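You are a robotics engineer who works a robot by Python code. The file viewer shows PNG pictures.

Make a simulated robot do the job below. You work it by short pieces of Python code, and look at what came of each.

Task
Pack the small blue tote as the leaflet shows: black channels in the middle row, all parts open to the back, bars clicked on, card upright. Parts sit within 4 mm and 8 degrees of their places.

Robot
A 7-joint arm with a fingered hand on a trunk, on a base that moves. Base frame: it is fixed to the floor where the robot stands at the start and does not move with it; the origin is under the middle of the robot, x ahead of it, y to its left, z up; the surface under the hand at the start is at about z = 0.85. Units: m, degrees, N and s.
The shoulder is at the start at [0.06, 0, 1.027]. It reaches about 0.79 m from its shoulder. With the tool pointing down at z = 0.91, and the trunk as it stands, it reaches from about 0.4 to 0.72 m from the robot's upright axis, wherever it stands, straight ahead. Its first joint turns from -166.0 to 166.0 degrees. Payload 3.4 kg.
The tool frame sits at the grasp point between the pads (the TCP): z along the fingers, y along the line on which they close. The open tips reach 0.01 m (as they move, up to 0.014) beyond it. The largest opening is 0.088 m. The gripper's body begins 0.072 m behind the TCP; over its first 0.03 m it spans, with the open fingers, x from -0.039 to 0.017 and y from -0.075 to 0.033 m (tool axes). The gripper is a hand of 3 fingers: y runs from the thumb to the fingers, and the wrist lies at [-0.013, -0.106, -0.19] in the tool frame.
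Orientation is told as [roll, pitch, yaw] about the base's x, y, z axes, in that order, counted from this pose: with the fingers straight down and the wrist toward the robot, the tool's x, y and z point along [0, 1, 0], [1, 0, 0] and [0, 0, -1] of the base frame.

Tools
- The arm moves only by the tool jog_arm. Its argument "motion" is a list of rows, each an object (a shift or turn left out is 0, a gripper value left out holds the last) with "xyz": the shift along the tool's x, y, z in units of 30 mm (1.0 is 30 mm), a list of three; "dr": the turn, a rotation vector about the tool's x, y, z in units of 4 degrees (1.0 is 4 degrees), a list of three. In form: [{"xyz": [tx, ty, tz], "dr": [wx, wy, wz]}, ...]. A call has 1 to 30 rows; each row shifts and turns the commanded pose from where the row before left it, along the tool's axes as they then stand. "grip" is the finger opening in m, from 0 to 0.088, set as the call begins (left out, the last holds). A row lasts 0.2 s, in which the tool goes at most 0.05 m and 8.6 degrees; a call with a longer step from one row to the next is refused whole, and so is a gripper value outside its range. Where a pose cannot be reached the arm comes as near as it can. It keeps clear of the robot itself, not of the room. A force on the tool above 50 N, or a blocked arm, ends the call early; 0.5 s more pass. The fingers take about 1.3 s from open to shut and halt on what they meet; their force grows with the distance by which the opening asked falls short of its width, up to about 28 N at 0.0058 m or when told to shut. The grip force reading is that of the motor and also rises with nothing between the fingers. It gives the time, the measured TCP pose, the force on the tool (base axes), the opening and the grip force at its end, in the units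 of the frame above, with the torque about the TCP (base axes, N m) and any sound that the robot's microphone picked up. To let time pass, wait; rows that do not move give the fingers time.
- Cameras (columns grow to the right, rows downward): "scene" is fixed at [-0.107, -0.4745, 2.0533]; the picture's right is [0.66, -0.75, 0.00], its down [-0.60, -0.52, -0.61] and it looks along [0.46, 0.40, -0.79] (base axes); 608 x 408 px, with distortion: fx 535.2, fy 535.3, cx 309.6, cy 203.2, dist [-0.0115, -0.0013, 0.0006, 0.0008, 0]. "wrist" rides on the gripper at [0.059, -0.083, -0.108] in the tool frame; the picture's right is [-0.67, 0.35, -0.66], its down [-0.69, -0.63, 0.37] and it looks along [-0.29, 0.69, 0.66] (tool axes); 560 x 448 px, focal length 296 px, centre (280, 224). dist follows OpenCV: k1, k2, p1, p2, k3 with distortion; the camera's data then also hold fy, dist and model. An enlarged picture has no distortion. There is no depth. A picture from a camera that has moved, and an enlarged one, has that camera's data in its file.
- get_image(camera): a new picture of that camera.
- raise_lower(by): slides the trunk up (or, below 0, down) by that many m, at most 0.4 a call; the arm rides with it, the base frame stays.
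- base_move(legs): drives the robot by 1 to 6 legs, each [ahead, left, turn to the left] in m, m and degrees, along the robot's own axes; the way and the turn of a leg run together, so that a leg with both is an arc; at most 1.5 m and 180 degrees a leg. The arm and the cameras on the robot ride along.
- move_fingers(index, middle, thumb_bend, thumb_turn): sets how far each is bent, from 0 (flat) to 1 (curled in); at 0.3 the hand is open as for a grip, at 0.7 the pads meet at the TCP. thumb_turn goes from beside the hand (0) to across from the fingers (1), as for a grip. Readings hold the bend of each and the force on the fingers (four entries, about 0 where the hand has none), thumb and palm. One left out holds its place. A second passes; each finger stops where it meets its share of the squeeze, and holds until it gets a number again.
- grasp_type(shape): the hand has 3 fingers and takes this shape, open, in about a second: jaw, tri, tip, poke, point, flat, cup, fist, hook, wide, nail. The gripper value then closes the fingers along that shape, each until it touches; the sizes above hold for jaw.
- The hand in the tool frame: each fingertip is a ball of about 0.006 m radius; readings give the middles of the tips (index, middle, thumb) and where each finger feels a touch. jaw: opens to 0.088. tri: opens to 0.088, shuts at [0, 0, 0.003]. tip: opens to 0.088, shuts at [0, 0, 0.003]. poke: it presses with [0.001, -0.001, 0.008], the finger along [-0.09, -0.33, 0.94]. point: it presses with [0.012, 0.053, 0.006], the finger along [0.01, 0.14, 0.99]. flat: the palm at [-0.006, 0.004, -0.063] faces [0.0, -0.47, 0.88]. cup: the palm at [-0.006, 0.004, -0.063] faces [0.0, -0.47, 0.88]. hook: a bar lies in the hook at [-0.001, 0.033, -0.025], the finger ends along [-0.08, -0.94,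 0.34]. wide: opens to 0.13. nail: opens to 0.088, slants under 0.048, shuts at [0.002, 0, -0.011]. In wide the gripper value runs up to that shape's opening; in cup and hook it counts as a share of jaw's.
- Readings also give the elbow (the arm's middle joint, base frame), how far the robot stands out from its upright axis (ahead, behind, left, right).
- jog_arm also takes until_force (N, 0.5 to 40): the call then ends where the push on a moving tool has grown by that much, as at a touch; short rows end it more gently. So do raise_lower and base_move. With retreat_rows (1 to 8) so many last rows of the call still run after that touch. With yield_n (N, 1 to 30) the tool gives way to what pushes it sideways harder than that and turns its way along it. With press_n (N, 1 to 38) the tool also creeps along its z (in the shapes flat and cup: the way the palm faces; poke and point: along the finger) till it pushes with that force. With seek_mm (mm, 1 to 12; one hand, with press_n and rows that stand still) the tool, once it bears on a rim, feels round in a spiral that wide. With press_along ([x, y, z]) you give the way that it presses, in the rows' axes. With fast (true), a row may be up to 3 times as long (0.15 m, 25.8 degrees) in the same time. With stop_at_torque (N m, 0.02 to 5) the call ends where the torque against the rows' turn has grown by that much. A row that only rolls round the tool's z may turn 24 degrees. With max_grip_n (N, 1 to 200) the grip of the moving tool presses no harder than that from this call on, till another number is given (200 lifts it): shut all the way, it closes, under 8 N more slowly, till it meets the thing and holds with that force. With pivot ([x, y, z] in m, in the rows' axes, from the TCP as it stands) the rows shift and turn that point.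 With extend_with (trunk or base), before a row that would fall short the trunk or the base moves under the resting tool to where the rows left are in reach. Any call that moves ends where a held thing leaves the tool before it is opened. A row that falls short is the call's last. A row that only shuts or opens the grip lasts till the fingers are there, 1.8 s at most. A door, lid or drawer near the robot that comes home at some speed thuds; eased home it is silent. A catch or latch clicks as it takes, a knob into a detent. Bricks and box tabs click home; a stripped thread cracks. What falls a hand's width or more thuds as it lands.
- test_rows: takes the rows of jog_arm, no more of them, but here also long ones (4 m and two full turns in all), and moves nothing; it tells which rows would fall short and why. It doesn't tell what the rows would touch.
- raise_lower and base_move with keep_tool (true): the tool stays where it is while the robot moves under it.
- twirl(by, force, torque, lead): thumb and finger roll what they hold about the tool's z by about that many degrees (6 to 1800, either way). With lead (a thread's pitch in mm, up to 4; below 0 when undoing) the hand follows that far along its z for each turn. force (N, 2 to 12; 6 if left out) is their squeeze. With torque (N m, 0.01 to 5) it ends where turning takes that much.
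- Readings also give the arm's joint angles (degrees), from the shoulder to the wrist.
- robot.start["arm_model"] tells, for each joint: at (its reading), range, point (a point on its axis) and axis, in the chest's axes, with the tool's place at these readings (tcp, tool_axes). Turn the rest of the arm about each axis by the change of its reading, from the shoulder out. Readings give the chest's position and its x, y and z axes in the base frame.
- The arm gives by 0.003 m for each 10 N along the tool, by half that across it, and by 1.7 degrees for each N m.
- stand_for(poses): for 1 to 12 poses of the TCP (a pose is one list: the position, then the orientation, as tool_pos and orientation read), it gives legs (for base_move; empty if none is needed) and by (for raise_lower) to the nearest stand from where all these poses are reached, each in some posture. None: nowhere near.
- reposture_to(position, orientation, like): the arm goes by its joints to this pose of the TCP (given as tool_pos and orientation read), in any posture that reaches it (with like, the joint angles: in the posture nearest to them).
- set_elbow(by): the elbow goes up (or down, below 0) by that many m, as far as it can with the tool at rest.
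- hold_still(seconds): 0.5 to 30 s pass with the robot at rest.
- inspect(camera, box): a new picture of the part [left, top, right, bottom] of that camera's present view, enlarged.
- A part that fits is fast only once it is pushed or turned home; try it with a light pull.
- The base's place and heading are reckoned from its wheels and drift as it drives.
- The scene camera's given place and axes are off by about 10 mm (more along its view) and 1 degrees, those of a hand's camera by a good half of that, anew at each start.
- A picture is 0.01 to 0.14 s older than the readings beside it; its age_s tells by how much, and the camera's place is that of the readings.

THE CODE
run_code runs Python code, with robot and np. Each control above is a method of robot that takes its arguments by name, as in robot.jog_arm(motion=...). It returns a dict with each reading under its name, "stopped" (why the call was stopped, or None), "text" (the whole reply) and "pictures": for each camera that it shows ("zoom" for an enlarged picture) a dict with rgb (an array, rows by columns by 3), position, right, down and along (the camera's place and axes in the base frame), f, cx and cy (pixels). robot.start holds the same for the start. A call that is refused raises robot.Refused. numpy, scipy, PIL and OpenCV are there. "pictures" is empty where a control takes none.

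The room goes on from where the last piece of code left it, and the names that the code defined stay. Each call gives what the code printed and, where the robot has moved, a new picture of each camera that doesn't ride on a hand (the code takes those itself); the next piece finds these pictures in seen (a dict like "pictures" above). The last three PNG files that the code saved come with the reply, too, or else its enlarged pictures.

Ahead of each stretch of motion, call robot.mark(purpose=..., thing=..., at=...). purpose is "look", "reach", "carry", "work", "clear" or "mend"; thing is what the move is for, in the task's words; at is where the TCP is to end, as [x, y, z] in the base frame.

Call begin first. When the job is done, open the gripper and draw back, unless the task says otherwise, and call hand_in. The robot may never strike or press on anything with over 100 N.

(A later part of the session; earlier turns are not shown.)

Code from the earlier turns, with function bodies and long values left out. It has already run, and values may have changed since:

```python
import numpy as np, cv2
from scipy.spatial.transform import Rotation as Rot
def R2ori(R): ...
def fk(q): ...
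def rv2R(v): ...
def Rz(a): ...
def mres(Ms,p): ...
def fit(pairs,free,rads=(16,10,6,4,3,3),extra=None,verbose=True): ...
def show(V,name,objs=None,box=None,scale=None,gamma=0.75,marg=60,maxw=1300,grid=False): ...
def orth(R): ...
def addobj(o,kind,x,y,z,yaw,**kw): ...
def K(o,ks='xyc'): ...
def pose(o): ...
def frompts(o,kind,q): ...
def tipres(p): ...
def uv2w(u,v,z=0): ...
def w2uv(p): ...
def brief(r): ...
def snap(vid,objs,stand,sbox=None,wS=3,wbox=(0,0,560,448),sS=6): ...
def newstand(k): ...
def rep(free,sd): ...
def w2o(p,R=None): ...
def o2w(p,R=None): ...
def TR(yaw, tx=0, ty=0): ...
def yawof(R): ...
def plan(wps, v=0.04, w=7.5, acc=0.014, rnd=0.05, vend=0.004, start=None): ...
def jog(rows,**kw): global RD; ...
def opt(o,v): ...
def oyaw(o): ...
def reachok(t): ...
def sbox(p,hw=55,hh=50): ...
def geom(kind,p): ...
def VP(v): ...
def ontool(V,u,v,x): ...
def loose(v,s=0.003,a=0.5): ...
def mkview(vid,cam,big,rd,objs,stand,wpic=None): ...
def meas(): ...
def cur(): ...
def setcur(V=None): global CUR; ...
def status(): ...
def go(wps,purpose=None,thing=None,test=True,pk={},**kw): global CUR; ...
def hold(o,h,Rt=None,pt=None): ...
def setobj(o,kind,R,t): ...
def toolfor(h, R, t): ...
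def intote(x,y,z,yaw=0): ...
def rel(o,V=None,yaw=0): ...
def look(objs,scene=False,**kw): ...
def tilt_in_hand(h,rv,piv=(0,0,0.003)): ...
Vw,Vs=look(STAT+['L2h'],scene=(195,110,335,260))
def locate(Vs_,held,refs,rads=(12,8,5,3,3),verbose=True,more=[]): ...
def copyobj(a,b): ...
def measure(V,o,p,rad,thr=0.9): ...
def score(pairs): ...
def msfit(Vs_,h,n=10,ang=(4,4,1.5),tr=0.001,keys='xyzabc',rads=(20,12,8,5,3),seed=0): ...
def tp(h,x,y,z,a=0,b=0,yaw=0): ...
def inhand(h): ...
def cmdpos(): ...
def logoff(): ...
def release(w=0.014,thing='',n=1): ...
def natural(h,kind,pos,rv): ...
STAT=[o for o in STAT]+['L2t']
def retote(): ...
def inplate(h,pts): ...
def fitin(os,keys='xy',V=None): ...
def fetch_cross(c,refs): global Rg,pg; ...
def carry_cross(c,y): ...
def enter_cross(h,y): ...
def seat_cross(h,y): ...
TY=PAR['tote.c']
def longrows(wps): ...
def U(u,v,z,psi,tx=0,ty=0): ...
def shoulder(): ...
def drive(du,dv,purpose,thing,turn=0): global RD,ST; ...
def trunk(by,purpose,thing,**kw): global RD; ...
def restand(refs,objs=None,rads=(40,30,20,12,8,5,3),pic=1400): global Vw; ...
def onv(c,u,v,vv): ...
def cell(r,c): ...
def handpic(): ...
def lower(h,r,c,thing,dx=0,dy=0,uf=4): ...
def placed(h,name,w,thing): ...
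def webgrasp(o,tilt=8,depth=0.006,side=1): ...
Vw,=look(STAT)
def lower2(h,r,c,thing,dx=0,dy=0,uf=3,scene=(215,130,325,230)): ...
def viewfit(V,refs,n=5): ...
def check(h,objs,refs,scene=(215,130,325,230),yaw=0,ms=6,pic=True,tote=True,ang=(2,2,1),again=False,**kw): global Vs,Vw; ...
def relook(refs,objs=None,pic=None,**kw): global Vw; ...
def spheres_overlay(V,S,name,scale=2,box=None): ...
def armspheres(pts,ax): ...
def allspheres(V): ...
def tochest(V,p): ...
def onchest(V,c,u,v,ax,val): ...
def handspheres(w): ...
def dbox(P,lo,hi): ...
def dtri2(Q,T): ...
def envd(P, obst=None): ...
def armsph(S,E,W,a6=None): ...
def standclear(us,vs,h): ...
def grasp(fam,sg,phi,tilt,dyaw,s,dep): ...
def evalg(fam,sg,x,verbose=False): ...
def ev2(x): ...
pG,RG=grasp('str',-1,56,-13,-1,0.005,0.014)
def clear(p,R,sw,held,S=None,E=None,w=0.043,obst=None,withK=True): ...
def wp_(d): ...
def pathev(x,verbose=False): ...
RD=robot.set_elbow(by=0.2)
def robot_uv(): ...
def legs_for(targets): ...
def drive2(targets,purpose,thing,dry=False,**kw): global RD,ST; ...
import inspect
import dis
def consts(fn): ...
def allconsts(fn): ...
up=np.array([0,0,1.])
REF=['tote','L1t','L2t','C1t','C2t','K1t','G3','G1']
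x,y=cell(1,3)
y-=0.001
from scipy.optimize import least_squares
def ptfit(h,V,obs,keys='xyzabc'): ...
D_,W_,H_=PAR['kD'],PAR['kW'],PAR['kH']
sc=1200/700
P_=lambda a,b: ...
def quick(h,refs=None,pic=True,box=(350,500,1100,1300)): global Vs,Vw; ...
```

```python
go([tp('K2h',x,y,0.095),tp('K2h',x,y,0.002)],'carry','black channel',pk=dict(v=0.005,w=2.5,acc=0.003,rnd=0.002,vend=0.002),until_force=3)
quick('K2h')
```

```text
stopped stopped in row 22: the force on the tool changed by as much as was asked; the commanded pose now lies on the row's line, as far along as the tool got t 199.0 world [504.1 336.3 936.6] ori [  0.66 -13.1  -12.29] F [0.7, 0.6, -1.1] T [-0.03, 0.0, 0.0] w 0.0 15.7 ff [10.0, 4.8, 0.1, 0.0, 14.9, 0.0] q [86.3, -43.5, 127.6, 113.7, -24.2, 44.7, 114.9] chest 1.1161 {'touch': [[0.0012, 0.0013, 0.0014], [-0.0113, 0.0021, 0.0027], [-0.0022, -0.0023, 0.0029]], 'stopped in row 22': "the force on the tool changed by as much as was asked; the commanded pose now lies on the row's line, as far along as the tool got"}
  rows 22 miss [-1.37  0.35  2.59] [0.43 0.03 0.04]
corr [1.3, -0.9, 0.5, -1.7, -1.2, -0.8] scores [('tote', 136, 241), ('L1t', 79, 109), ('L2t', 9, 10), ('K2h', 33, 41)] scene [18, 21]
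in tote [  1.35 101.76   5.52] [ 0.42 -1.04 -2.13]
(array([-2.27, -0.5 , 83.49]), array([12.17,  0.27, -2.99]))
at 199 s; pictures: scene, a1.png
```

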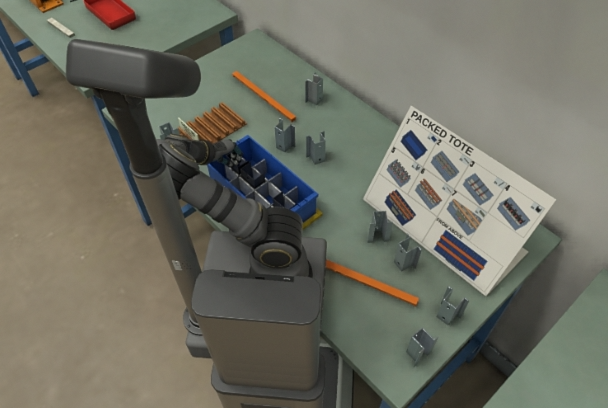

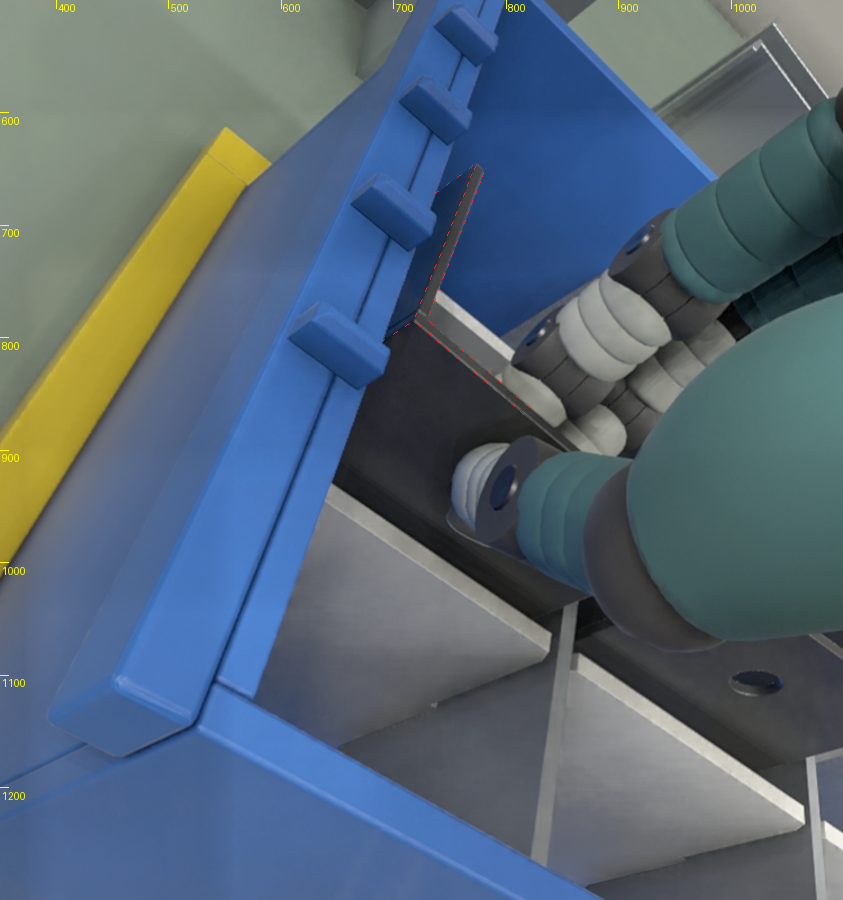

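```python
placed('K2h','K2t',0.014,'black channel')
Wt=Rz(TY)
print(pG,RG,R2ori(RG),R2ori(Wt@RG))
for d in [(0,0,0,0),(0,0,0.03,0),(0,0,0.042,0),(-0.013,0.137,0.042,18),(-0.053,0.2,0.042,34),(-0.105,0.214,0.042,46)]:
    p_,R_=wp_(d); print(d,p_,R2ori(R_))
    for sw in (0,0.7,1.1,1.5): print('   ',sw,clear(p_,R_,sw,False,w=0.038))
dis.dis(wp_)
print(RD['elbow'],w2uv(np.array(RD['elbow'])))
```

```text
), 'tote': np.float64(0.10579582289982331), 'gusset': np.float64(0.027039674904453605), 'G3': np.float64(0.22505116516177542), 'G4': np.float64(0.14163251465700555), 'G5': np.float64(0.17200401534464863), 'G6': np.float64(0.24336798675933136), 'G2': np.float64(0.28870196759761724), 'reach': np.float64(0.039973472148957516), 'q6': np.float64(0.07910312754697509)}
    1.5 {'panel': np.float64(0.018294357505063752), 'wall': np.float64(0.024805295956123692), 'table': np.float64(0.10509966692114714), 'tote': np.float64(0.07212640316494495), 'gusset': np.float64(0.027039674904453605), 'G3': np.float64(0.20942019601758727), 'G4': np.float64(0.1298509853655209), 'G5': np.float64(0.15844592620731243), 'G6': np.float64(0.2376649592601191), 'G2': np.float64(0.2881937101502435), 'reach': np.float64(0.039973472148957516), 'q6': np.float64(0.07786834136570585)}
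(-0.013, 0.137, 0.042, 18) [0.9223 0.1082 0.9711] [  56.6862   -7.2264 -100.6019]
    0 {'panel': np.float64(0.04648397607310176), 'wall': np.float64(0.04899258175719191), 'table': np.float64(0.10509966692114714), 'tote': np.float64(0.15560113436486706), 'gusset': np.float64(0.06585288473434076), 'G3': np.float64(0.14639778613763627), 'G4': np.float64(0.07599855658277935), 'G5': np.float64(0.21973300883585778), 'G6': np.float64(0.26914906501584446), 'G2': np.float64(0.20937822003429066), 'reach': np.float64(0.09143347758403862), 'q6': np.float64(0.07048786666816201)}
    0.7 {'panel': np.float64(0.04648397607310176), 'wall': np.float64(0.04899258175719191), 'table': np.float64(0.10509966692114714), 'tote': np.float64(0.13647120163110513), 'gusset': np.float64(0.06585288473434076), 'G3': np.float64(0.14579872294179852), 'G4': np.float64(0.07582991854614587), 'G5': np.float64(0.22811801179087157), 'G6': np.float64(0.2850035397542606), 'G2': np.float64(0.2074354404645227), 'reach': np.float64(0.09143347758403862), 'q6': np.float64(0.09544630100202577)}
    1.1 {'panel': np.float64(0.04648397607310176), 'wall': np.float64(0.04899258175719191), 'table': np.float64(0.10509966692114714), 'tote': np.float64(0.11541081791491119), 'gusset': np.float64(0.06585288473434076), 'G3': np.float64(0.14550687069848875), 'G4': np.float64(0.07603793816802953), 'G5': np.float64(0.22811801179087157), 'G6': np.float64(0.28626317983232147), 'G2': np.float64(0.2056156035323494), 'reach': np.float64(0.09143347758403862), 'q6': np.float64(0.10179458378545621)}
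    1.5 {'panel': np.float64(0.04648397607310176), 'wall': np.float64(0.04899258175719191), 'table': np.float64(0.10509966692114714), 'tote': np.float64(0.07471203206170102), 'gusset': np.float64(0.06585288473434076), 'G3': np.float64(0.1412223990754941), 'G4': np.float64(0.07667857898935126), 'G5': np.float64(0.22089009725309267), 'G6': np.float64(0.2815274890880944), 'G2': np.float64(0.20385886112489263), 'reach': np.float64(0.09143347758403862), 'q6': np.float64(0.10010871755366574)}
(-0.053, 0.2, 0.042, 34) [0.8823 0.1712 0.9711] [ 56.6862  -7.2264 -84.6019]
    0 {'panel': np.float64(0.0480863952121752), 'wall': np.float64(0.08998197616481773), 'table': np.float64(0.10509966692114714), 'tote': np.float64(0.1301328443972075), 'gusset': np.float64(0.10427914705257074), 'G3': np.float64(0.11225491823929842), 'G4': np.float64(0.06198477646401932), 'G5': np.float64(0.2280854880658717), 'G6': np.float64(0.2911449971159), 'G2': np.float64(0.22463599057049624), 'reach': np.float64(0.20174177220718004), 'q6': np.float64(0.08999482903436717)}
    0.7 {'panel': np.float64(0.0480863952121752), 'wall': np.float64(0.08998197616481773), 'table': np.float64(0.10509966692114714), 'tote': np.float64(0.12412720720262946), 'gusset': np.float64(0.10427914705257074), 'G3': np.float64(0.11009494900563133), 'G4': np.float64(0.06058552031108148), 'G5': np.float64(0.2280854880658717), 'G6': np.float64(0.2988353910410308), 'G2': np.float64(0.22688839612423597), 'reach': np.float64(0.20174177220718004), 'q6': np.float64(0.12817941367532948)}
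    1.1 {'panel': np.float64(0.0480863952121752), 'wall': np.float64(0.08998197616481773), 'table': np.float64(0.10509966692114714), 'tote': np.float64(0.10527360524205398), 'gusset': np.float64(0.10427914705257074), 'G3': np.float64(0.10754749116006596), 'G4': np.float64(0.05945436747595035), 'G5': np.float64(0.2280854880658717), 'G6': np.float64(0.2988353910410308), 'G2': np.float64(0.22344326486335417), 'reach': np.float64(0.20174177220718004), 'q6': np.float64(0.13946691410075374)}
    1.5 {'panel': np.float64(0.0480863952121752), 'wall': np.float64(0.08998197616481773), 'table': np.float64(0.10509966692114714), 'tote': np.float64(0.07872819705192849), 'gusset': np.float64(0.10427914705257074), 'G3': np.float64(0.10564476722501603), 'G4': np.float64(0.05955643127934052), 'G5': np.float64(0.2280854880658717), 'G6': np.float64(0.2988353910410308), 'G2': np.float64(0.21945544375487894), 'reach': np.float64(0.20174177220718004), 'q6': np.float64(0.13685457571615178)}
(-0.105, 0.214, 0.042, 46) [0.8303 0.1852 0.9711] [ 56.6862  -7.2264 -72.6019]
    0 {'panel': np.float64(0.03891503972274127), 'wall': np.float64(0.1345386198924201), 'table': np.float64(0.10509966692114714), 'tote': np.float64(0.0776885226404653), 'gusset': np.float64(0.11154552590934183), 'G3': np.float64(0.12855063206825568), 'G4': np.float64(0.06450787020774709), 'G5': np.float64(0.19420910612554024), 'G6': np.float64(0.2754771019123666), 'G2': np.float64(0.2427095710120882), 'reach': np.float64(0.34236059389230955), 'q6': np.float64(0.10304212431827472)}
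    0.7 {'panel': np.float64(0.03891503972274127), 'wall': np.float64(0.1345386198924201), 'table': np.float64(0.10509966692114714), 'tote': np.float64(0.07703908208225879), 'gusset': np.float64(0.11154552590934183), 'G3': np.float64(0.12770772337881292), 'G4': np.float64(0.06450787020774709), 'G5': np.float64(0.19420910612554024), 'G6': np.float64(0.2754771019123666), 'G2': np.float64(0.2427095710120882), 'reach': np.float64(0.34236059389230955), 'q6': np.float64(0.15478986961741226)}
    1.1 {'panel': np.float64(0.03891503972274127), 'wall': np.float64(0.1345386198924201), 'table': np.float64(0.10509966692114714), 'tote': np.float64(0.07613622699448097), 'gusset': np.float64(0.11154552590934183), 'G3': np.float64(0.12191440740002063), 'G4': np.float64(0.06450787020774709), 'G5': np.float64(0.19420910612554024), 'G6': np.float64(0.2754771019123666), 'G2': np.float64(0.2427095710120882), 'reach': np.float64(0.34236059389230955), 'q6': np.float64(0.17521210330013295)}
    1.5 {'panel': np.float64(0.03891503972274127), 'wall': np.float64(0.1345386198924201), 'table': np.float64(0.10509966692114714), 'tote': np.float64(0.07124894831953098), 'gusset': np.float64(0.11154552590934183), 'G3': np.float64(0.11597617536709659), 'G4': np.float64(0.06450787020774709), 'G5': np.float64(0.19420910612554024), 'G6': np.float64(0.2754771019123666), 'G2': np.float64(0.2427095710120882), 'reach': np.float64(0.34236059389230955), 'q6': np.float64(0.17086030603461616)}
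 17           RESUME                   0
              LOAD_GLOBAL              0 (pG)
              LOAD_GLOBAL              2 (np)
              LOAD_ATTR                5 (array + NULL|self)
              LOAD_FAST                0 (d)
              LOAD_CONST               0 (None)
              LOAD_CONST               1 (3)
              BINARY_SLICE
              CALL                     1
              BINARY_OP                0 (+)
              LOAD_GLOBAL              7 (Rz + NULL)
              LOAD_GLOBAL              2 (np)
              LOAD_ATTR                9 (radians + NULL|self)
              LOAD_FAST                0 (d)
              LOAD_CONST               1 (3)
              BINARY_SUBSCR
              CALL                     1
              CALL                     1
              LOAD_GLOBAL             10 (RG)
              BINARY_OP                4 (@)
              BUILD_TUPLE              2
              RETURN_VALUE
[0.2153, 0.1525, 1.2885] [0.1949 0.1778 1.2885]
at 200 s; pictures: scene
```

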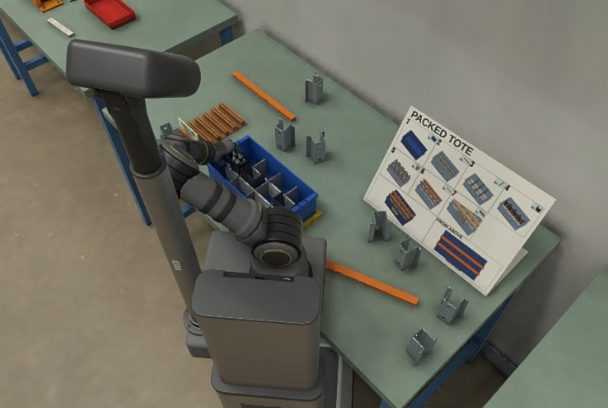

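```python
def mc(p,R,sw=0,held=False,w=0.038,E=None,n=4,skip=()):
    c=clear(p,R,sw,held,S=shoulder(),E=E,w=w)
    return ' '.join('%s:%d'%(k,round(v*1000)) for k,v in sorted(c.items(),key=lambda kv:kv[1]) if k not in skip)[:18*n]
for d in [(0,0,0,0),(0,0,0.042,0),(-0.005,0.06,0.042,8),(-0.013,0.137,0.042,18)]:
    p_,R_=wp_(d); print(d,p_,R2ori(R_))
    for sw in (-0.4,0,0.35,0.7,1.1,1.5): print('   ',sw,mc(p_,R_,sw))
am=robot.start['arm_model']; print(am)
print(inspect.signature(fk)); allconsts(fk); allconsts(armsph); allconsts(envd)
```

```text
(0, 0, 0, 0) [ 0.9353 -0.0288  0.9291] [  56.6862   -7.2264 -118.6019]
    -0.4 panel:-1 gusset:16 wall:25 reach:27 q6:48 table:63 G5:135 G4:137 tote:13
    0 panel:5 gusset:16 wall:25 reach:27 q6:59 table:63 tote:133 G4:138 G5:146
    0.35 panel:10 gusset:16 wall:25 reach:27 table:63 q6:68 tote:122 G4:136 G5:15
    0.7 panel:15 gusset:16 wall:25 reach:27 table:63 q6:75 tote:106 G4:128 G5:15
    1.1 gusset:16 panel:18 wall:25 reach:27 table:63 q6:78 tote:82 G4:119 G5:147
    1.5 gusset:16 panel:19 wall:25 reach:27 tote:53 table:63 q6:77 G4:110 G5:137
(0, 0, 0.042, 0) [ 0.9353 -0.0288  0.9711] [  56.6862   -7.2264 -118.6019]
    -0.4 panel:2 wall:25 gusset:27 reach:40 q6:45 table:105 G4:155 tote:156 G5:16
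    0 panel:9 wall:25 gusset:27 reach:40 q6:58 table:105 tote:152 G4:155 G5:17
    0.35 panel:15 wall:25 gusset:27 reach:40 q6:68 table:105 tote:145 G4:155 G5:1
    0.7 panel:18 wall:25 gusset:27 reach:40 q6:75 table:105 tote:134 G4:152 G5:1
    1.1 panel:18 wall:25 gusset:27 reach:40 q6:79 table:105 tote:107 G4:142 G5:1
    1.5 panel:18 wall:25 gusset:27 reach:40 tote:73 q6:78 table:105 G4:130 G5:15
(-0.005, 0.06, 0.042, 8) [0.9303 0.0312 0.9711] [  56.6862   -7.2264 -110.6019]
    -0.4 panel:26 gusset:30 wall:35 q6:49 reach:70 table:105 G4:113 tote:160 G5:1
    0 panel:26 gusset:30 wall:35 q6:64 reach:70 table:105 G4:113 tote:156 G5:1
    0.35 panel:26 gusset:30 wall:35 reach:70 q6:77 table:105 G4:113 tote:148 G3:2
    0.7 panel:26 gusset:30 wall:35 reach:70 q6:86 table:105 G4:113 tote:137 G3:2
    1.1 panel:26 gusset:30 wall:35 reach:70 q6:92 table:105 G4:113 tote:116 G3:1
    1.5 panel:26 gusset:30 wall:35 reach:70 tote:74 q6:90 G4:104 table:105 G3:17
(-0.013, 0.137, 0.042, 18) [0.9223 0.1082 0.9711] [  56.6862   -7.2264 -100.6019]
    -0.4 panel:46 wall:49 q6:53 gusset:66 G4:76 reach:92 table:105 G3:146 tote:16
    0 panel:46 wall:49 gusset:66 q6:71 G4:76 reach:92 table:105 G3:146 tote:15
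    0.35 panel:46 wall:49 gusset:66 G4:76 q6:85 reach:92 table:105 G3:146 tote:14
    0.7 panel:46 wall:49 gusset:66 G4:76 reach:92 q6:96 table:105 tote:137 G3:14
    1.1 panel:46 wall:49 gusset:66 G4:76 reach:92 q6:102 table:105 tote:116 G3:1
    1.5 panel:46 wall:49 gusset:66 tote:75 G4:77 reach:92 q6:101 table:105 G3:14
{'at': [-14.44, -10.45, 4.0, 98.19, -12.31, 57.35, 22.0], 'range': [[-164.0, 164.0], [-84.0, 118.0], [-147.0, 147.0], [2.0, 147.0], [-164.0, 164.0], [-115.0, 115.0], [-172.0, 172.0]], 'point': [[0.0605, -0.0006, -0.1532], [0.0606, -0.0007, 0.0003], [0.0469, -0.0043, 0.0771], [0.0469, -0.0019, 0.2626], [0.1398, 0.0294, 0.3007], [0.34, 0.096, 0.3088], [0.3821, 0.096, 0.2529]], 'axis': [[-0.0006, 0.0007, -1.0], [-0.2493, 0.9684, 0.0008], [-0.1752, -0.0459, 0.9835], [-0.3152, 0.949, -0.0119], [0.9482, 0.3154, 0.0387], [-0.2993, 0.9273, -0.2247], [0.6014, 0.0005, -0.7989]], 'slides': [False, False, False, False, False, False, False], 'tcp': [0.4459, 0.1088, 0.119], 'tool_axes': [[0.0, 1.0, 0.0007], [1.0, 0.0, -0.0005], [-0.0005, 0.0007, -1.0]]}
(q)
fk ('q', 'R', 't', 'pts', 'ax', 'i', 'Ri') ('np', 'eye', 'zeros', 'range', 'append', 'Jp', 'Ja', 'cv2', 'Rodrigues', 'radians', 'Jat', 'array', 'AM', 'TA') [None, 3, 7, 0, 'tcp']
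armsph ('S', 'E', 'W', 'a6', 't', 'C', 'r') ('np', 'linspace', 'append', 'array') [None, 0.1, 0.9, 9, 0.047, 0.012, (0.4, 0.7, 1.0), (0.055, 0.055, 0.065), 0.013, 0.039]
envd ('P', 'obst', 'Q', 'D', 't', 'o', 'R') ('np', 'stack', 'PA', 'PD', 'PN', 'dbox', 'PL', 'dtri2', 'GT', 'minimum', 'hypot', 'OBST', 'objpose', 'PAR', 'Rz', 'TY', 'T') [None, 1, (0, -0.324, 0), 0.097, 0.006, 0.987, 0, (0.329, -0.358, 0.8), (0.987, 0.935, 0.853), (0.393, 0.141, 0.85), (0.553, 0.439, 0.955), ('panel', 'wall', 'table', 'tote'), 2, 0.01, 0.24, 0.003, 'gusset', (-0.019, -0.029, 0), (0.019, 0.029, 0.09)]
at 200 s; pictures: none, as the robot has not moved
```

```python
def T2W(p,R): return uv2w(p[0],p[1],p[2]),Rz(TY)@R
def W2T(p,R): return w2uv(p),Rz(TY).T@R
print(T2W(pG,RG)[0],W2T(*T2W(pG,RG))[0])
pa,Ra=cur()
from scipy.spatial.transform import Slerp
def interp(wps,n=8,start=None):
    out=[];p0_,R0_=start or cur()
    for p_,R_ in wps:
        R_=R0_ if R_ is None else R_
        sl=Slerp([0,1],Rot.from_matrix([R0_,R_]))
        for t_ in np.linspace(0,1,n+1)[1:]: out.append((p0_+(p_-p0_)*t_,sl(t_).as_matrix()))
        p0_,R0_=p_,R_
    return out
pA,RA=T2W(*wp_((-0.053,0.2,0.05,34)))
pm=uv2w(0.70,0.29,1.03); Rm=Slerp([0,1],Rot.from_matrix([Ra,RA]))(0.6).as_matrix()
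wpsA=[(pa+0.06*up,Ra),(pm,Rm),(pA,RA)]
for p_,R_ in interp(wpsA,4):
    pt_,Rt_=W2T(p_,R_); print(pt_.round(3),mc(pt_,Rt_,0.7,w=0.02))
full=wpsA+[T2W(*wp_(d)) for d in [(-0.013,0.137,0.042,18),(0,0,0.042,0),(0,0,0,0)]]
print(robot.test_rows(motion=longrows(full))['text'])
```

```text
[ 0.9246 -0.1437  0.9291] [ 0.9353 -0.0288  0.9291]
[0.459 0.396 0.951] tote:-17 table:85 q6:115 G3:144 G4:193 G2:358 panel:360 G5:363 reach:389
[0.459 0.396 0.966] tote:-2 table:100 q6:112 G3:147 G4:196 G2:360 G5:364 panel:365 reach:389
[0.459 0.396 0.981] tote:13 q6:109 table:115 G3:151 G4:199 G2:362 G5:364 panel:370 reach:387
[0.459 0.396 0.996] tote:28 q6:105 table:130 G3:157 G4:204 G2:365 G5:365 panel:374 reach:385
[0.519 0.37  1.005] tote:35 q6:114 G3:119 table:137 G4:149 G2:319 panel:321 G5:341 gusset:39
[0.579 0.343 1.013] tote:43 G3:91 G4:102 q6:121 table:144 panel:268 G2:283 G5:305 gusset:341
[0.64  0.317 1.022] G4:77 G3:79 tote:82 q6:125 table:153 panel:218 G2:257 G5:278 gusset:292 
[0.7  0.29 1.03] G4:74 G3:103 tote:111 q6:126 table:162 panel:170 G2:233 gusset:247 wall:
[0.746 0.26  1.017] G4:64 tote:108 panel:124 G3:124 q6:131 table:150 gusset:204 wall:220 G2:
[0.791 0.231 1.005] G4:78 panel:84 tote:97 G3:125 q6:133 table:138 gusset:168 wall:178 G2:22
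[0.837 0.201 0.992] panel:61 G4:72 tote:107 G3:112 table:127 q6:132 wall:135 gusset:139 G5:2
[0.882 0.171 0.979] panel:46 G4:68 wall:92 gusset:113 table:113 G3:115 q6:128 tote:130 reach
would fall short: row 5, 6 (row 5: joint 1, 2 at its end (1 is at the shoulder); short by 0.136 m and 18.0 degrees; another posture of the arm reaches the last pose; with extend_with the robot looks for a place from which the rows are in reach)
fingertips at the last pose, as now bent (base frame): [[0.921, -0.158, 0.934], [0.914, -0.156, 0.922], [0.933, -0.135, 0.928]]
at 200 s; pictures: scene
```

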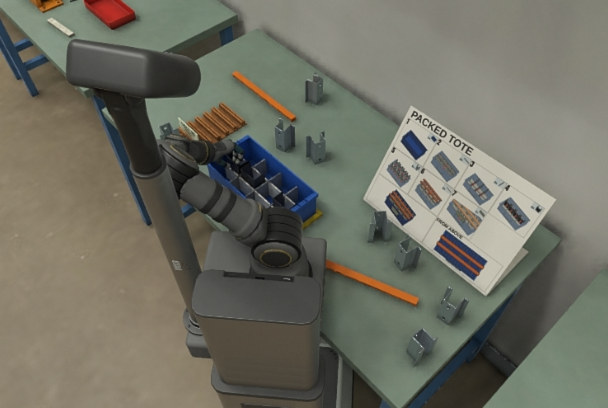

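```python
q=np.array(RD['joint angles']); o_=fk(q); print([np.shape(a) for a in o_]); print(o_[0],o_[1])
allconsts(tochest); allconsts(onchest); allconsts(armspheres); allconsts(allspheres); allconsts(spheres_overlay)
print(RD['chest position'],RD['chest axes'],RD['tool_pos'],RD['elbow'])
dis.dis(fk)
```

```text
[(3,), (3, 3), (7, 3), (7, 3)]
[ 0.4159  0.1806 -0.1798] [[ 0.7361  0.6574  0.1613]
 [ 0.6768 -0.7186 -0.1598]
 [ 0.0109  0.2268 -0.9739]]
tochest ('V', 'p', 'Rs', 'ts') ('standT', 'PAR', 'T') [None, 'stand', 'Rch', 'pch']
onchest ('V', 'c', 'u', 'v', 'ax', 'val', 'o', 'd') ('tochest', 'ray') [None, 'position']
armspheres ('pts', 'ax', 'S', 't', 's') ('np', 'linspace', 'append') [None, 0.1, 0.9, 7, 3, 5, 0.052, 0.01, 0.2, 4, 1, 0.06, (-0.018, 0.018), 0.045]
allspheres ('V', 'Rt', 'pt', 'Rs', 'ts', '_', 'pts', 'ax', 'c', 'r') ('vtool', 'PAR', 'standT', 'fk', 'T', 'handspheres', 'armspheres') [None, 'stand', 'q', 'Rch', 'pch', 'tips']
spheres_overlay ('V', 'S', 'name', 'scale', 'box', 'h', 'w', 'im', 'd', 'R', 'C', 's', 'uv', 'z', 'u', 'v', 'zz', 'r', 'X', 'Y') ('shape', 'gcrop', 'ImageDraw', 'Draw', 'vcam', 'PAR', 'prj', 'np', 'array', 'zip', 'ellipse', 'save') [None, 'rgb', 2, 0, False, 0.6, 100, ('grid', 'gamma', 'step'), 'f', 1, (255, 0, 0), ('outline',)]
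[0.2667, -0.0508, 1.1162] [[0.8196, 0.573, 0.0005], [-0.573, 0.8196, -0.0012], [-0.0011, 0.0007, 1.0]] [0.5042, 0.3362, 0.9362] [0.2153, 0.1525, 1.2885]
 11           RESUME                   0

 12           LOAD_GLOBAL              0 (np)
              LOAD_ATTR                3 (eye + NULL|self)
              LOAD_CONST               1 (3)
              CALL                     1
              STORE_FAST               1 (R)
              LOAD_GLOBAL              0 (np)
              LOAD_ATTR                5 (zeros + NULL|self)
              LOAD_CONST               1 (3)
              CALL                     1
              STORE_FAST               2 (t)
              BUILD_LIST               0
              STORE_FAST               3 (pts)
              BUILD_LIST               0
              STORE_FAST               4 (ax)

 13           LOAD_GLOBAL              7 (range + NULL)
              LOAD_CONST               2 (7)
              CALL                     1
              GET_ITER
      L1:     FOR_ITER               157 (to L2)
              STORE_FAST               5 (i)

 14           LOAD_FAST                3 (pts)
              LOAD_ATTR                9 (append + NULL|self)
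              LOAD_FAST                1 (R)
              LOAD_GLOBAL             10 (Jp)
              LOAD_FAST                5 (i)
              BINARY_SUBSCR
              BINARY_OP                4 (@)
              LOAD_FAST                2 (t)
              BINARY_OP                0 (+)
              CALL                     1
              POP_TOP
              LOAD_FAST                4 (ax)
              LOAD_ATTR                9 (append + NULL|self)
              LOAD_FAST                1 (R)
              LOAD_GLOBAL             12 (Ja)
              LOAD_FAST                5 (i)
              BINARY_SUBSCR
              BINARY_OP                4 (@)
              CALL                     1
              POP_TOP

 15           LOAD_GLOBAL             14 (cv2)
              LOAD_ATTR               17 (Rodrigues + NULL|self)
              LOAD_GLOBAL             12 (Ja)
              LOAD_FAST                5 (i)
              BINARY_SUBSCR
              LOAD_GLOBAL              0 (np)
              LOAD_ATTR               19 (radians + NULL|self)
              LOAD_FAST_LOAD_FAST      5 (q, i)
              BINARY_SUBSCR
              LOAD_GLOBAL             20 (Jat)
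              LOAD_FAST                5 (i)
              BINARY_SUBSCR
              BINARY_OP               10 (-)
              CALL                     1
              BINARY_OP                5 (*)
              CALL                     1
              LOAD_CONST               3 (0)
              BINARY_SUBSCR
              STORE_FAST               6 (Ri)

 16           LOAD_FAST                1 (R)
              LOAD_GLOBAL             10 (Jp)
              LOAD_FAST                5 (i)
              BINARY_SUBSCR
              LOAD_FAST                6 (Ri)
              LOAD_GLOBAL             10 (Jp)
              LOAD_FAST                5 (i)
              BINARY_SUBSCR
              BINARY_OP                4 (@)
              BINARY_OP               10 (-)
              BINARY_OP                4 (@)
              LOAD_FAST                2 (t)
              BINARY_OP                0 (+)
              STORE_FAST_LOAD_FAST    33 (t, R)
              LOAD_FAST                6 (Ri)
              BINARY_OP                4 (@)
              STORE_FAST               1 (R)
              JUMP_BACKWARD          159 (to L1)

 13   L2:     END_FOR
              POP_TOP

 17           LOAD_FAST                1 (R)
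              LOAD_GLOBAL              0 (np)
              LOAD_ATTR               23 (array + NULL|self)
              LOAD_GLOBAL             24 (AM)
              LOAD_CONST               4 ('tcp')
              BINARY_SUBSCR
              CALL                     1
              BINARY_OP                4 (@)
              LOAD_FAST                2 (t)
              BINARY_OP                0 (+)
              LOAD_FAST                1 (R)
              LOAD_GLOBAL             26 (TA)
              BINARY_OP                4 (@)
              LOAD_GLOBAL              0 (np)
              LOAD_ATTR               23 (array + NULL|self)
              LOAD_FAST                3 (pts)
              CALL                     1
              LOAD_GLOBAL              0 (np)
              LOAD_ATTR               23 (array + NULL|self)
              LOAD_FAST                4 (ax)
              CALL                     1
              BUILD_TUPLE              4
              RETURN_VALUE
at 200 s; pictures: none, as the robot has not moved
```

```python
RNG=np.array(am['range'],float)
def chestT():
    Rc=np.array(RD['chest axes']).T; pc=np.array(RD['chest position'])
    u_,s_,vt=np.linalg.svd(Rc); Rc=u_@vt
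    return o2w(pc,Rc)
print(chestT())
def fkw(q,CT=None):
    pc,Rc=CT or chestT(); p,R,pts,ax=fk(q)
    return pc+Rc@p,Rc@R,pts@Rc.T+pc,ax@Rc.T
print(fkw(q)[0],cur()[0],fkw(q)[2][3])
def swv(q,CT=None):
    p,R,pts,ax=fkw(q,CT); S=pts[1];E=pts[3];W=pts[5]
    d=(W-S)/np.linalg.norm(W-S); e1=up-d*(up@d); e1/=np.linalg.norm(e1); e2=np.cross(e1,d)
    return np.arctan2((E-S)@e2,(E-S)@e1)   # >0: elbow to the left
def ikq(p,R,q0,sw=None,CT=None,wq=1e-4):
    CT=CT or chestT()
    def rs(q):
        p_,R_,pts,ax=fkw(q,CT)
        r=[*(p_-p)*10,*Rot.from_matrix(R_@R.T).as_rotvec()*2]
        if sw is not None: r.append(((swv(q,CT)-sw+np.pi)%(2*np.pi)-np.pi)*0.5)
        return np.r_[r,(q-q0)*wq*0.1]
    s=least_squares(rs,np.clip(q0,RNG[:,0]+0.1,RNG[:,1]-0.1),bounds=(RNG[:,0],RNG[:,1]))
    return s.x,np.linalg.norm(s.fun[:6])
pGw,RGw=T2W(pG,RG)
rng=np.random.default_rng(0)
for sw in (0.7,1.1):
    sols=[]
    for i in range(30):
        q_,e_=ikq(pGw,RGw,rng.uniform(RNG[:,0],RNG[:,1]),sw)
        if e_<0.002 and abs(swv(q_)-sw)<0.02 and not any(np.abs(q_-s_).max()<2 for s_ in sols): sols.append(q_)
    for s_ in sols: print(sw,s_.round(0),w2uv(fkw(s_)[2][3]).round(3))
print('now',q,swv(q))
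```

```text
(array([ 0.2698, -0.0522,  1.1162]), array([[ 0.816 , -0.5781, -0.0011],
       [ 0.5781,  0.816 ,  0.0007],
       [ 0.0005, -0.0012,  1.    ]]))
[0.5049 0.3354 0.9364] [0.5041 0.3366 0.9362] [0.2178 0.151  1.2902]
0.7 [ 13.  82. -40.  46. 147. -65.  -7.] [0.557 0.133 1.126]
1.1 [  6.  89. -61.  46.  -8.  63. 165.] [0.548 0.151 1.102]
now [ 86.3 -43.7 127.7 113.6 -24.1  44.7 115. ] 0.5798953171243412
at 200 s; pictures: none, as the robot has not moved
```

```python
DS=[(0,0,0,0),(0,0,0.042,0),(-0.006,0.07,0.042,9),(-0.013,0.137,0.042,18),(-0.053,0.2,0.042,34),(-0.105,0.214,0.03,46)]
for q0_,sws in [(np.array([13,82,-40,46,147,-65,-7.]),(0.5,0.8)),(np.array([6,89,-61,46,-8,63,165.]),(0.9,1.2,1.5))]:
  for sw in sws:
    q_=q0_.copy(); print('sw',sw)
    for d in DS:
        p_,R_=T2W(*wp_(d)); q_,e_=ikq(p_,R_,q_,sw)
        print('  ',d,q_.round(0),round(e_,4),round(swv(q_),2),w2uv(fkw(q_)[2][3]).round(3))
```

```text
sw 0.5
   (0, 0, 0, 0) [ 17.  79. -29.  46. 135. -68.  -3.] 0.0 0.5 [0.562 0.121 1.135]
   (0, 0, 0.042, 0) [ 15.  73. -30.  50. 135. -68.  -6.] 0.0 0.5 [0.556 0.125 1.164]
   (-0.006, 0.07, 0.042, 9) [  6.  69. -31.  59. 133. -63.  -3.] 0.0 0.5 [0.534 0.159 1.183]
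   (-0.013, 0.137, 0.042, 18) [ -2.  67. -31.  64. 131. -59.  -1.] 0.0 0.5 [0.512 0.184 1.193]
   (-0.053, 0.2, 0.042, 34) [-15.  57. -34.  86. 118. -45.  10.] 0.0 0.5 [0.461 0.209 1.234]
   (-0.105, 0.214, 0.03, 46) [-25.  50. -38. 107.  96. -37.  32.] 0.0 0.5 [0.421 0.215 1.262]
sw 0.8
   (0, 0, 0, 0) [ 11.  84. -45.  46. 153. -64.  -9.] 0.0 0.8 [0.555 0.138 1.121]
   (0, 0, 0.042, 0) [  9.  78. -47.  50. 154. -64. -12.] 0.0 0.8 [0.549 0.145 1.148]
   (-0.006, 0.07, 0.042, 9) [ -2.  75. -48.  59. 152. -58. -10.] 0.0 0.8 [0.522 0.182 1.163]
   (-0.013, 0.137, 0.042, 18) [-10.  73. -48.  64. 150. -53.  -9.] 0.0 0.8 [0.496 0.208 1.171]
   (-0.053, 0.2, 0.042, 34) [-26.  66. -51.  86. 139. -37.  -0.] 0.0 0.8 [0.436 0.24  1.204]
   (-0.105, 0.214, 0.03, 46) [-38.  61. -54. 107. 113. -25.  26.] 0.0 0.8 [0.387 0.251 1.226]
sw 0.9
   (0, 0, 0, 0) [  9.  85. -50.  46. -20.  64. 169.] 0.0 0.9 [0.552 0.143 1.115]
   (0, 0, 0.042, 0) [  7.  80. -52.  50. -20.  63. 166.] 0.0 0.9 [0.547 0.15  1.142]
   (-0.006, 0.07, 0.042, 9) [ -4.  77. -53.  59. -21.  57. 167.] 0.0 0.9 [0.519 0.189 1.155]
   (-0.013, 0.137, 0.042, 18) [-12.  75. -53.  64. -23.  52. 168.] 0.0 0.9 [0.492 0.215 1.162]
   (-0.053, 0.2, 0.042, 34) [-29.  70. -58.  86. -28.  34. 172.] 0.0119 0.94 [0.426 0.251 1.187]
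   (-0.105, 0.214, 0.03, 46) [-46.  73. -66. 106. -24.  15. 172.] 0.0553 1.1 [0.359 0.274 1.179]
sw 1.2
   (0, 0, 0, 0) [  5.  92. -66.  46.  -1.  62. 163.] 0.0 1.2 [0.546 0.153 1.095]
   (0, 0, 0.042, 0) [  3.  87. -68.  50.  -1.  62. 158.] 0.0 1.2 [0.541 0.163 1.119]
   (-0.006, 0.07, 0.042, 9) [ -8.  85. -68.  59.  -1.  55. 158.] 0.0 1.2 [0.509 0.203 1.127]
   (-0.013, 0.137, 0.042, 18) [-17.  84. -68.  64.  -1.  50. 157.] 0.0 1.2 [0.48  0.229 1.131]
   (-0.053, 0.2, 0.042, 34) [-34.  80. -69.  86.  -3.  31. 156.] 0.0 1.2 [0.41  0.266 1.148]
   (-0.105, 0.214, 0.03, 46) [-48.  78. -69. 107. -13.  13. 165.] 0.0 1.2 [0.35  0.279 1.158]
sw 1.5
   (0, 0, 0, 0) [  3.  98. -82.  46.  18.  63. 156.] 0.0 1.5 [0.54  0.157 1.073]
   (0, 0, 0.042, 0) [  1.  94. -83.  50.  19.  63. 151.] 0.0 1.5 [0.537 0.168 1.093]
   (-0.006, 0.07, 0.042, 9) [-10.  94. -83.  59.  20.  57. 149.] 0.0 1.5 [0.503 0.208 1.095]
   (-0.013, 0.137, 0.042, 18) [-19.  94. -82.  64.  20.  52. 147.] 0.0 1.5 [0.472 0.234 1.096]
   (-0.053, 0.2, 0.042, 34) [-38.  93. -81.  86.  27.  34. 136.] 0.0 1.5 [0.398 0.272 1.1  ]
   (-0.105, 0.214, 0.03, 46) [-52.  92. -78. 107.  46.  17. 116.] 0.0 1.5 [0.333 0.283 1.099]
at 200 s; pictures: none, as the robot has not moved
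```

```python
def mcq(q_,held=False,w=0.02,n=4,skip=('reach','q6')):
    p_,R_,pts,ax=fkw(q_); pt_,Rt_=W2T(p_,R_)
    return '%s E%s '%(pt_.round(3),w2uv(pts[3]).round(2))+mc(pt_,Rt_,0,held,w,E=w2uv(pts[3]),n=n,skip=skip)
qa,e_=ikq(pa+0.07*up,Ra,q,swv(q)); print(qa.round(0),e_)
for d,sw in [((-0.053,0.2,0.06,34),1.2),((-0.105,0.214,0.08,30),1.2)]:
    pB,RB=T2W(*wp_(d))
    qb,e_=ikq(pB,RB,np.array([-34,80,-69,86,-3,31,156.]),sw); print(d,qb.round(0),e_)
    for t_ in np.linspace(0,1,11):
        q_=qa+(qb-qa)*t_; p_=fkw(q_)[0]; dd=(pB-pa-0.07*up); dd/=np.linalg.norm(dd); r_=p_-pa-0.07*up
        print('  ',round(t_,1),'dev %.3f'%np.linalg.norm(r_-dd*(r_@dd)),mcq(q_))
```

```text
[ 77. -37. 116. 113. -22.  52. 106.] 9.667005902397788e-08
(-0.053, 0.2, 0.06, 34) [-35.  79. -71.  87.  -2.  32. 153.] 3.3551937162696254e-08
   0.0 dev 0.000 [0.459 0.396 1.006] E[0.2  0.14 1.32] tote:38 table:140 G3:162 G4:207 G5:362 G2:367 panel:378 G6:391 gusset:44
   0.1 dev 0.100 [0.477 0.426 1.1  ] E[0.23 0.1  1.35] tote:133 G3:201 table:235 G4:244 G5:359 G2:374 G6:384 panel:408 wall:468
   0.2 dev 0.163 [0.52  0.427 1.158] E[0.27 0.07 1.37] tote:185 G3:223 G4:255 table:287 G5:350 G2:366 G6:373 panel:392 wall:423
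   0.3 dev 0.178 [0.58  0.413 1.166] E[0.33 0.05 1.38] tote:191 G3:206 G4:226 table:289 G2:325 G5:336 panel:344 G6:358 wall:364
   0.4 dev 0.145 [0.643 0.393 1.119] E[0.38 0.06 1.37] G3:151 G4:159 tote:165 table:238 G2:257 panel:275 wall:308 G5:319 G6:342
   0.5 dev 0.087 [0.692 0.361 1.035] E[0.43 0.08 1.35] G4:68 G3:76 tote:141 table:154 G2:196 panel:207 wall:247 gusset:284 G5:2
   0.6 dev 0.075 [0.726 0.311 0.941] E[0.46 0.11 1.32] G4:-15 G3:61 table:64 tote:135 panel:144 G2:180 wall:203 gusset:226 G5:2
   0.7 dev 0.123 [0.754 0.243 0.871] E[0.47 0.16 1.28] table:-3 G4:20 panel:82 G3:119 tote:126 gusset:166 wall:178 G5:195 G2:21
   0.8 dev 0.146 [0.792 0.176 0.851] E[0.47 0.2  1.24] table:-20 panel:36 G4:37 gusset:111 G3:125 tote:125 wall:161 G5:171 G2:2
   0.9 dev 0.107 [0.841 0.141 0.893] E[0.44 0.24 1.2 ] table:24 panel:26 G4:54 gusset:82 tote:115 G3:125 wall:134 G5:176 G2:240
   1.0 dev 0.000 [0.882 0.171 0.989] E[0.41 0.27 1.16] panel:45 G4:77 wall:92 tote:113 gusset:114 G3:119 table:123 G2:229 G5:23
(-0.105, 0.214, 0.08, 30) [-46.  76. -74.  94.  -1.  39. 154.] 5.7984903184121595e-08
   0.0 dev 0.000 [0.459 0.396 1.006] E[0.2  0.14 1.32] tote:38 table:140 G3:162 G4:207 G5:362 G2:367 panel:378 G6:391 gusset:44
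   0.1 dev 0.094 [0.473 0.421 1.095] E[0.22 0.1  1.35] tote:129 G3:202 table:231 G4:243 G5:360 G2:377 G6:385 panel:406 gusset:4
   0.2 dev 0.148 [0.508 0.421 1.148] E[0.27 0.07 1.37] tote:175 G3:220 G4:252 table:277 G5:351 G2:370 G6:374 panel:392 wall:435
   0.3 dev 0.154 [0.558 0.41  1.149] E[0.32 0.05 1.38] tote:171 G3:197 G4:220 table:273 G2:331 G5:337 panel:351 G6:359 wall:386
   0.4 dev 0.116 [0.608 0.393 1.099] E[0.37 0.06 1.37] tote:132 G3:136 G4:151 table:220 G2:270 panel:290 G5:321 wall:341 G6:344
   0.5 dev 0.065 [0.645 0.365 1.016] E[0.42 0.08 1.35] G3:56 G4:59 tote:93 table:138 G2:224 panel:228 wall:281 G5:291 gusset:30
   0.6 dev 0.088 [0.672 0.317 0.927] E[0.44 0.12 1.32] G4:-15 G3:35 table:53 tote:94 panel:165 G2:215 G5:234 wall:243 gusset:24
   0.7 dev 0.145 [0.698 0.251 0.864] E[0.45 0.17 1.29] table:-8 G4:-1 tote:83 G3:95 panel:99 gusset:182 G5:185 G2:209 wall:219 
   0.8 dev 0.163 [0.739 0.186 0.852] E[0.44 0.21 1.25] table:-17 G4:28 panel:43 tote:94 G3:102 gusset:124 G5:153 wall:201 G2:22
   0.9 dev 0.116 [0.791 0.155 0.902] E[0.41 0.25 1.21] panel:22 table:35 G4:44 gusset:97 tote:103 G3:105 G5:160 wall:185 G2:235
   1.0 dev 0.000 [0.83  0.185 1.009] E[0.36 0.28 1.17] panel:44 G4:85 G3:116 tote:120 gusset:127 table:143 wall:145 G5:222 G2:2
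at 200 s; pictures: none, as the robot has not moved
```

```python
CT=chestT()
def pathq(qa,qb,n=13):
    P=np.array([fkw(qa+(qb-qa)*t_,CT)[0] for t_ in np.linspace(0,1,n)])
    dd=P[-1]-P[0]; L_=np.linalg.norm(dd); dd/=L_; r_=P-P[0]; s_=np.clip(r_@dd,0,L_)
    return np.linalg.norm(r_-s_[:,None]*dd,axis=1).max(),P[:,2].min(),np.linalg.norm(np.diff(P,axis=0),axis=1).sum()
res_=[]
pB,RB=T2W(*wp_((-0.053,0.2,0.06,34)))
for dz in (0.07,0.10):
  qa,e_=ikq(pa+dz*up,Ra,q,swv(q)-0.1,CT)
  for (u_,v_,z_) in [(0.62,0.36,1.06),(0.70,0.32,1.06),(0.70,0.32,1.12),(0.78,0.28,1.10),(0.78,0.28,1.16),(0.66,0.40,1.10)]:
    for fr in (0.3,0.6,1.0):
      R_=Slerp([0,1],Rot.from_matrix([Ra,RB]))(fr).as_matrix()
      for sw in (0.4,0.8):
        qb,e_=ikq(uv2w(u_,v_,z_),R_,np.array([-40,50,-45,100,-20,40,140.]),sw,CT)
        if e_>0.002: continue
        dev,zm,L_=pathq(qa,qb)
        res_.append((dev,zm,L_,dz,u_,v_,z_,fr,sw,qb.round(0)))
res_=[r_ for r_ in res_ if r_[1]>1.0]
res_.sort(key=lambda r_:r_[0])
for r_ in res_[:25]: print(np.round(r_[:9],3),r_[9])
```

```text
[0.108 1.026 0.593 0.1   0.78  0.28  1.16  0.3   0.8  ] [-62.  41. -84.  96.  -3.  34.  73.]
[0.111 1.022 0.608 0.1   0.78  0.28  1.16  0.6   0.8  ] [-61.  44. -79.  95. -22.  41. 117.]
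[0.12  1.036 0.614 0.1   0.78  0.28  1.16  1.    0.8  ] [-52.  49. -67.  83. -27.  62. 155.]
[0.12  1.036 0.432 0.1   0.7   0.32  1.12  0.6   0.4  ] [-63.  28. -54. 103. -52.  58. 146.]
[0.121 1.025 0.37  0.1   0.62  0.36  1.06  0.3   0.4  ] [-75.  28. -55. 110. -48.  52. 130.]
[0.122 1.036 0.432 0.1   0.7   0.32  1.12  0.3   0.4  ] [-70.  24. -66. 106. -46.  46. 114.]
[0.122 1.022 0.377 0.1   0.62  0.36  1.06  0.6   0.4  ] [-68.  33. -45. 104. -48.  65. 158.]
[0.128 1.025 0.435 0.1   0.7   0.32  1.06  0.6   0.4  ] [-56.  33. -46. 106. -55.  55. 156.]
[0.129 1.029 0.43  0.1   0.7   0.32  1.06  0.3   0.4  ] [-62.  28. -55. 110. -53.  41. 127.]
[0.13  1.006 0.626 0.07  0.78  0.28  1.16  0.3   0.8  ] [-62.  41. -84.  96.  -3.  34.  73.]
[0.13  1.036 0.507 0.1   0.78  0.28  1.16  0.6   0.4  ] [-49.  27. -54.  95. -51.  51. 134.]
[0.132 1.036 0.505 0.1   0.78  0.28  1.16  0.3   0.4  ] [-52.  24. -62.  96. -39.  39.  97.]
[0.132 1.006 0.641 0.07  0.78  0.28  1.16  0.6   0.8  ] [-61.  44. -79.  95. -22.  41. 117.]
[0.133 1.036 0.399 0.1   0.66  0.4   1.1   0.3   0.4  ] [-60.  31. -46.  93. -43.  56. 119.]
[0.134 1.016 0.529 0.1   0.66  0.4   1.1   1.    0.8  ] [-59.  59. -56.  69. -23.  82. 166.]
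[0.135 1.036 0.52  0.1   0.78  0.28  1.16  1.    0.4  ] [-38.  35. -41.  83. -50.  71. 167.]
[0.135 1.036 0.412 0.1   0.66  0.4   1.1   0.6   0.4  ] [-56.  37. -39.  87. -47.  69. 147.]
[0.137 1.036 0.504 0.1   0.78  0.28  1.1   0.6   0.4  ] [-44.  31. -48. 100. -57.  47. 146.]
[0.138 1.036 0.5   0.1   0.78  0.28  1.1   0.3   0.4  ] [-47.  27. -55. 102. -48.  34. 111.]
[0.141 1.006 0.649 0.07  0.78  0.28  1.16  1.    0.8  ] [-52.  49. -67.  83. -27.  62. 155.]
[0.141 1.006 0.466 0.07  0.7   0.32  1.12  0.6   0.4  ] [-63.  28. -54. 103. -52.  58. 146.]
[0.142 1.006 0.466 0.07  0.7   0.32  1.12  0.3   0.4  ] [-70.  24. -66. 106. -46.  46. 114.]
[0.142 1.006 0.404 0.07  0.62  0.36  1.06  0.3   0.4  ] [-75.  28. -55. 110. -48.  52. 130.]
[0.143 1.006 0.411 0.07  0.62  0.36  1.06  0.6   0.4  ] [-68.  33. -45. 104. -48.  65. 158.]
[0.151 1.006 0.468 0.07  0.7   0.32  1.06  0.6   0.4  ] [-56.  33. -46. 106. -55.  55. 156.]
at 200 s; pictures: none, as the robot has not moved
```

```python
go([(pa+0.10*up,Ra)],'clear','black channel',pk=dict(v=0.03,acc=0.008,vend=0.006))
relook(['tote','L1t','L2t','C1t','C2t','K1t','G3'],pic=900)
fitin(['K2t','K1t'],'xy')
qa=np.array(RD['joint angles'])
Rv=Slerp([0,1],Rot.from_matrix([Ra,RB]))(0.6).as_matrix(); pv=uv2w(0.74,0.31,1.14)
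qb,e_=ikq(pv,Rv,np.array([-60,40,-70,100,-30,45,130.]),0.7); print(qb.round(0),e_,pathq(qa,qb))
for t_ in np.linspace(0,1,9): print(mcq(qa+(qb-qa)*t_))
```

```text
stopped None t 202.2 world [ 506.1  336.8 1035.5] ori [  0.73 -13.16 -12.23] F [0.6, 0.0, -0.7] T [-0.03, -0.01, 0.01] w 0.0148 0.1 ff [0.0, 0.0, 0.1, 0.0, 0.1, 0.0] q [79.0, -29.2, 118.1, 111.2, -29.7, 57.3, 107.3] chest 1.116 {}
  rows 8 miss [ 1.98  0.19 -0.78] [ 0.07 -0.03  0.09]
corr [1.6, -0.3, 0.1, -1.9, 0.5, -2.6] [('tote', 174, 236), ('L1t', 84, 92), ('L2t', 69, 74), ('C1t', 27, 65), ('C2t', 10, 14), ('K1t', 64, 88), ('G3', 79, 97)]
K2t [  1.11 101.38   5.3 ] [ 0.    0.   -2.12]
K1t [ 1.28 35.95  5.3 ] [-0.    0.    2.66]
[-66.  40. -72.  97. -32.  48. 129.] 2.092174517577711e-08 (np.float64(0.11039852246572159), np.float64(1.0261398210547925), np.float64(0.5396387593561873))
[0.462 0.396 1.036] E[0.22 0.13 1.34] tote:67 table:169 G3:175 G4:217 G5:358 G2:371 panel:385 G6:386 gusset:45
[0.482 0.411 1.124] E[0.24 0.08 1.36] tote:157 G3:220 G4:256 table:259 G5:356 G6:381 G2:385 panel:407 wall:465
[0.518 0.405 1.168] E[0.28 0.05 1.37] tote:199 G3:237 G4:263 table:301 G5:348 G6:371 G2:379 panel:387 wall:426
[0.565 0.394 1.161] E[0.32 0.05 1.38] tote:190 G3:212 G4:230 table:290 G5:337 G2:340 panel:343 G6:359 wall:378
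[0.61  0.379 1.114] E[0.36 0.07 1.37] tote:156 G3:157 G4:168 table:243 G2:283 panel:292 G5:326 wall:334 G6:350
[0.648 0.357 1.057] E[0.38 0.1  1.36] G4:102 G3:106 tote:126 table:187 G2:237 panel:241 wall:298 G5:317 gusset
[0.686 0.328 1.026] E[0.37 0.14 1.34] G4:72 G3:86 tote:132 table:159 panel:197 G2:218 wall:265 gusset:277 G5:2
[0.723 0.307 1.049] E[0.34 0.18 1.33] G4:98 G3:116 tote:171 panel:175 table:185 G2:219 wall:235 gusset:255 G5:
[0.74 0.31 1.14] E[0.29 0.2  1.31] G4:185 panel:196 G3:197 tote:202 wall:223 G2:259 table:272 gusset:277 G5
at 202 s; pictures: scene, a1.png
```

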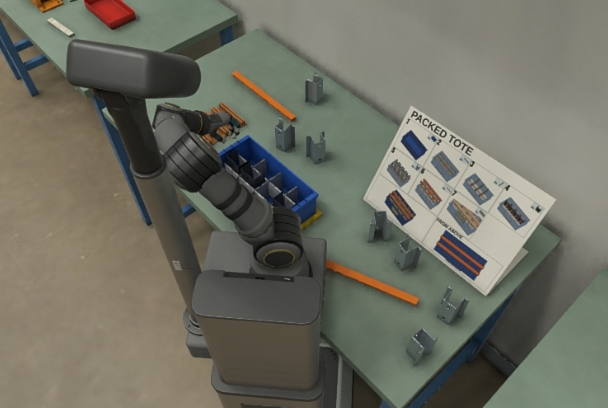

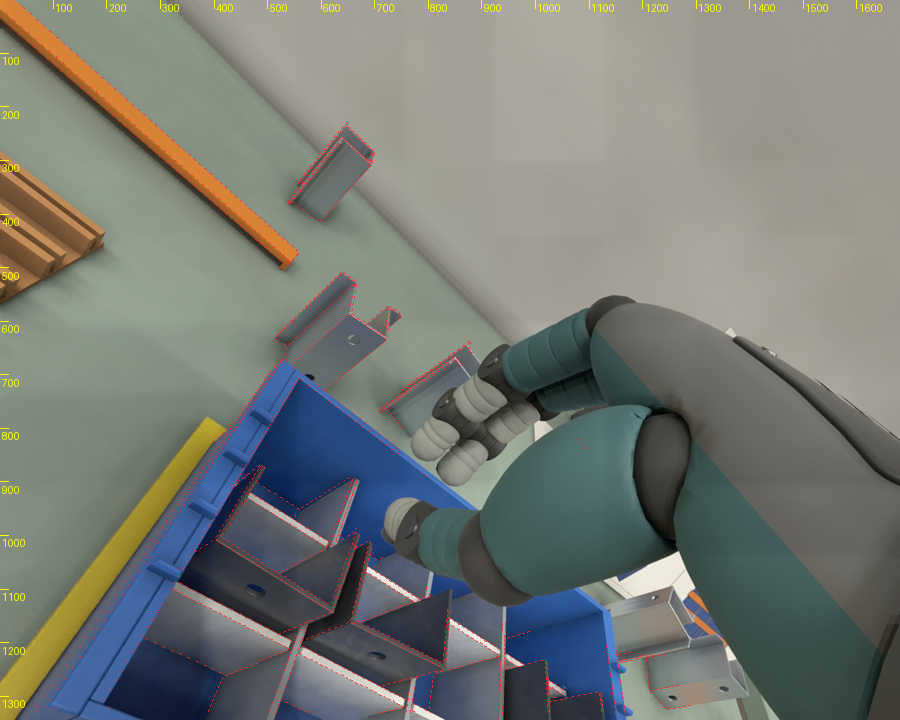

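```python
def repost(p,R,like,purpose,thing):
    global RD
    po,Ro=w2o(p,R)
    robot.mark(purpose=purpose,thing=thing,at=[round(float(v_),4) for v_ in po])
    RD=robot.reposture_to(position=[float(v_) for v_ in po],orientation=[float(v_) for v_ in R2ori(Ro)],like=[float(v_) for v_ in like])
    setcur(); status()
repost(pv,Rv,qb,'reach','black channel')
q=np.array(RD['joint angles']); print(mcq(q),swv(q))
full=[T2W(*wp_(d)) for d in [(-0.053,0.2,0.06,34),(-0.013,0.137,0.042,18),(0,0,0.042,0),(0,0,0,0)]]
print(robot.test_rows(motion=longrows(full))['text'])
```

```text
stopped None t 206.8 world [ 772.4  215.1 1139.7] ori [ 36.24 -18.95 -61.46] F [0.3, 1.7, 0.0] T [-0.03, -0.01, -0.01] w 0.0148 0.1 ff [0.0, 0.0, 0.1, 0.0, 0.1, 0.0] q [-66.3, 40.4, -72.9, 97.4, -31.5, 47.4, 128.3] chest 1.1163 {}
[0.741 0.309 1.141] E[0.29 0.2  1.31] G4:186 panel:195 G3:199 tote:202 wall:221 G2:259 table:272 gusset:276 G5 0.7061671733358051
every row is in reach
fingertips at the last pose, as now bent (base frame): [[0.918, -0.158, 0.934], [0.911, -0.156, 0.922], [0.93, -0.135, 0.927]]
at 207 s; pictures: scene
```

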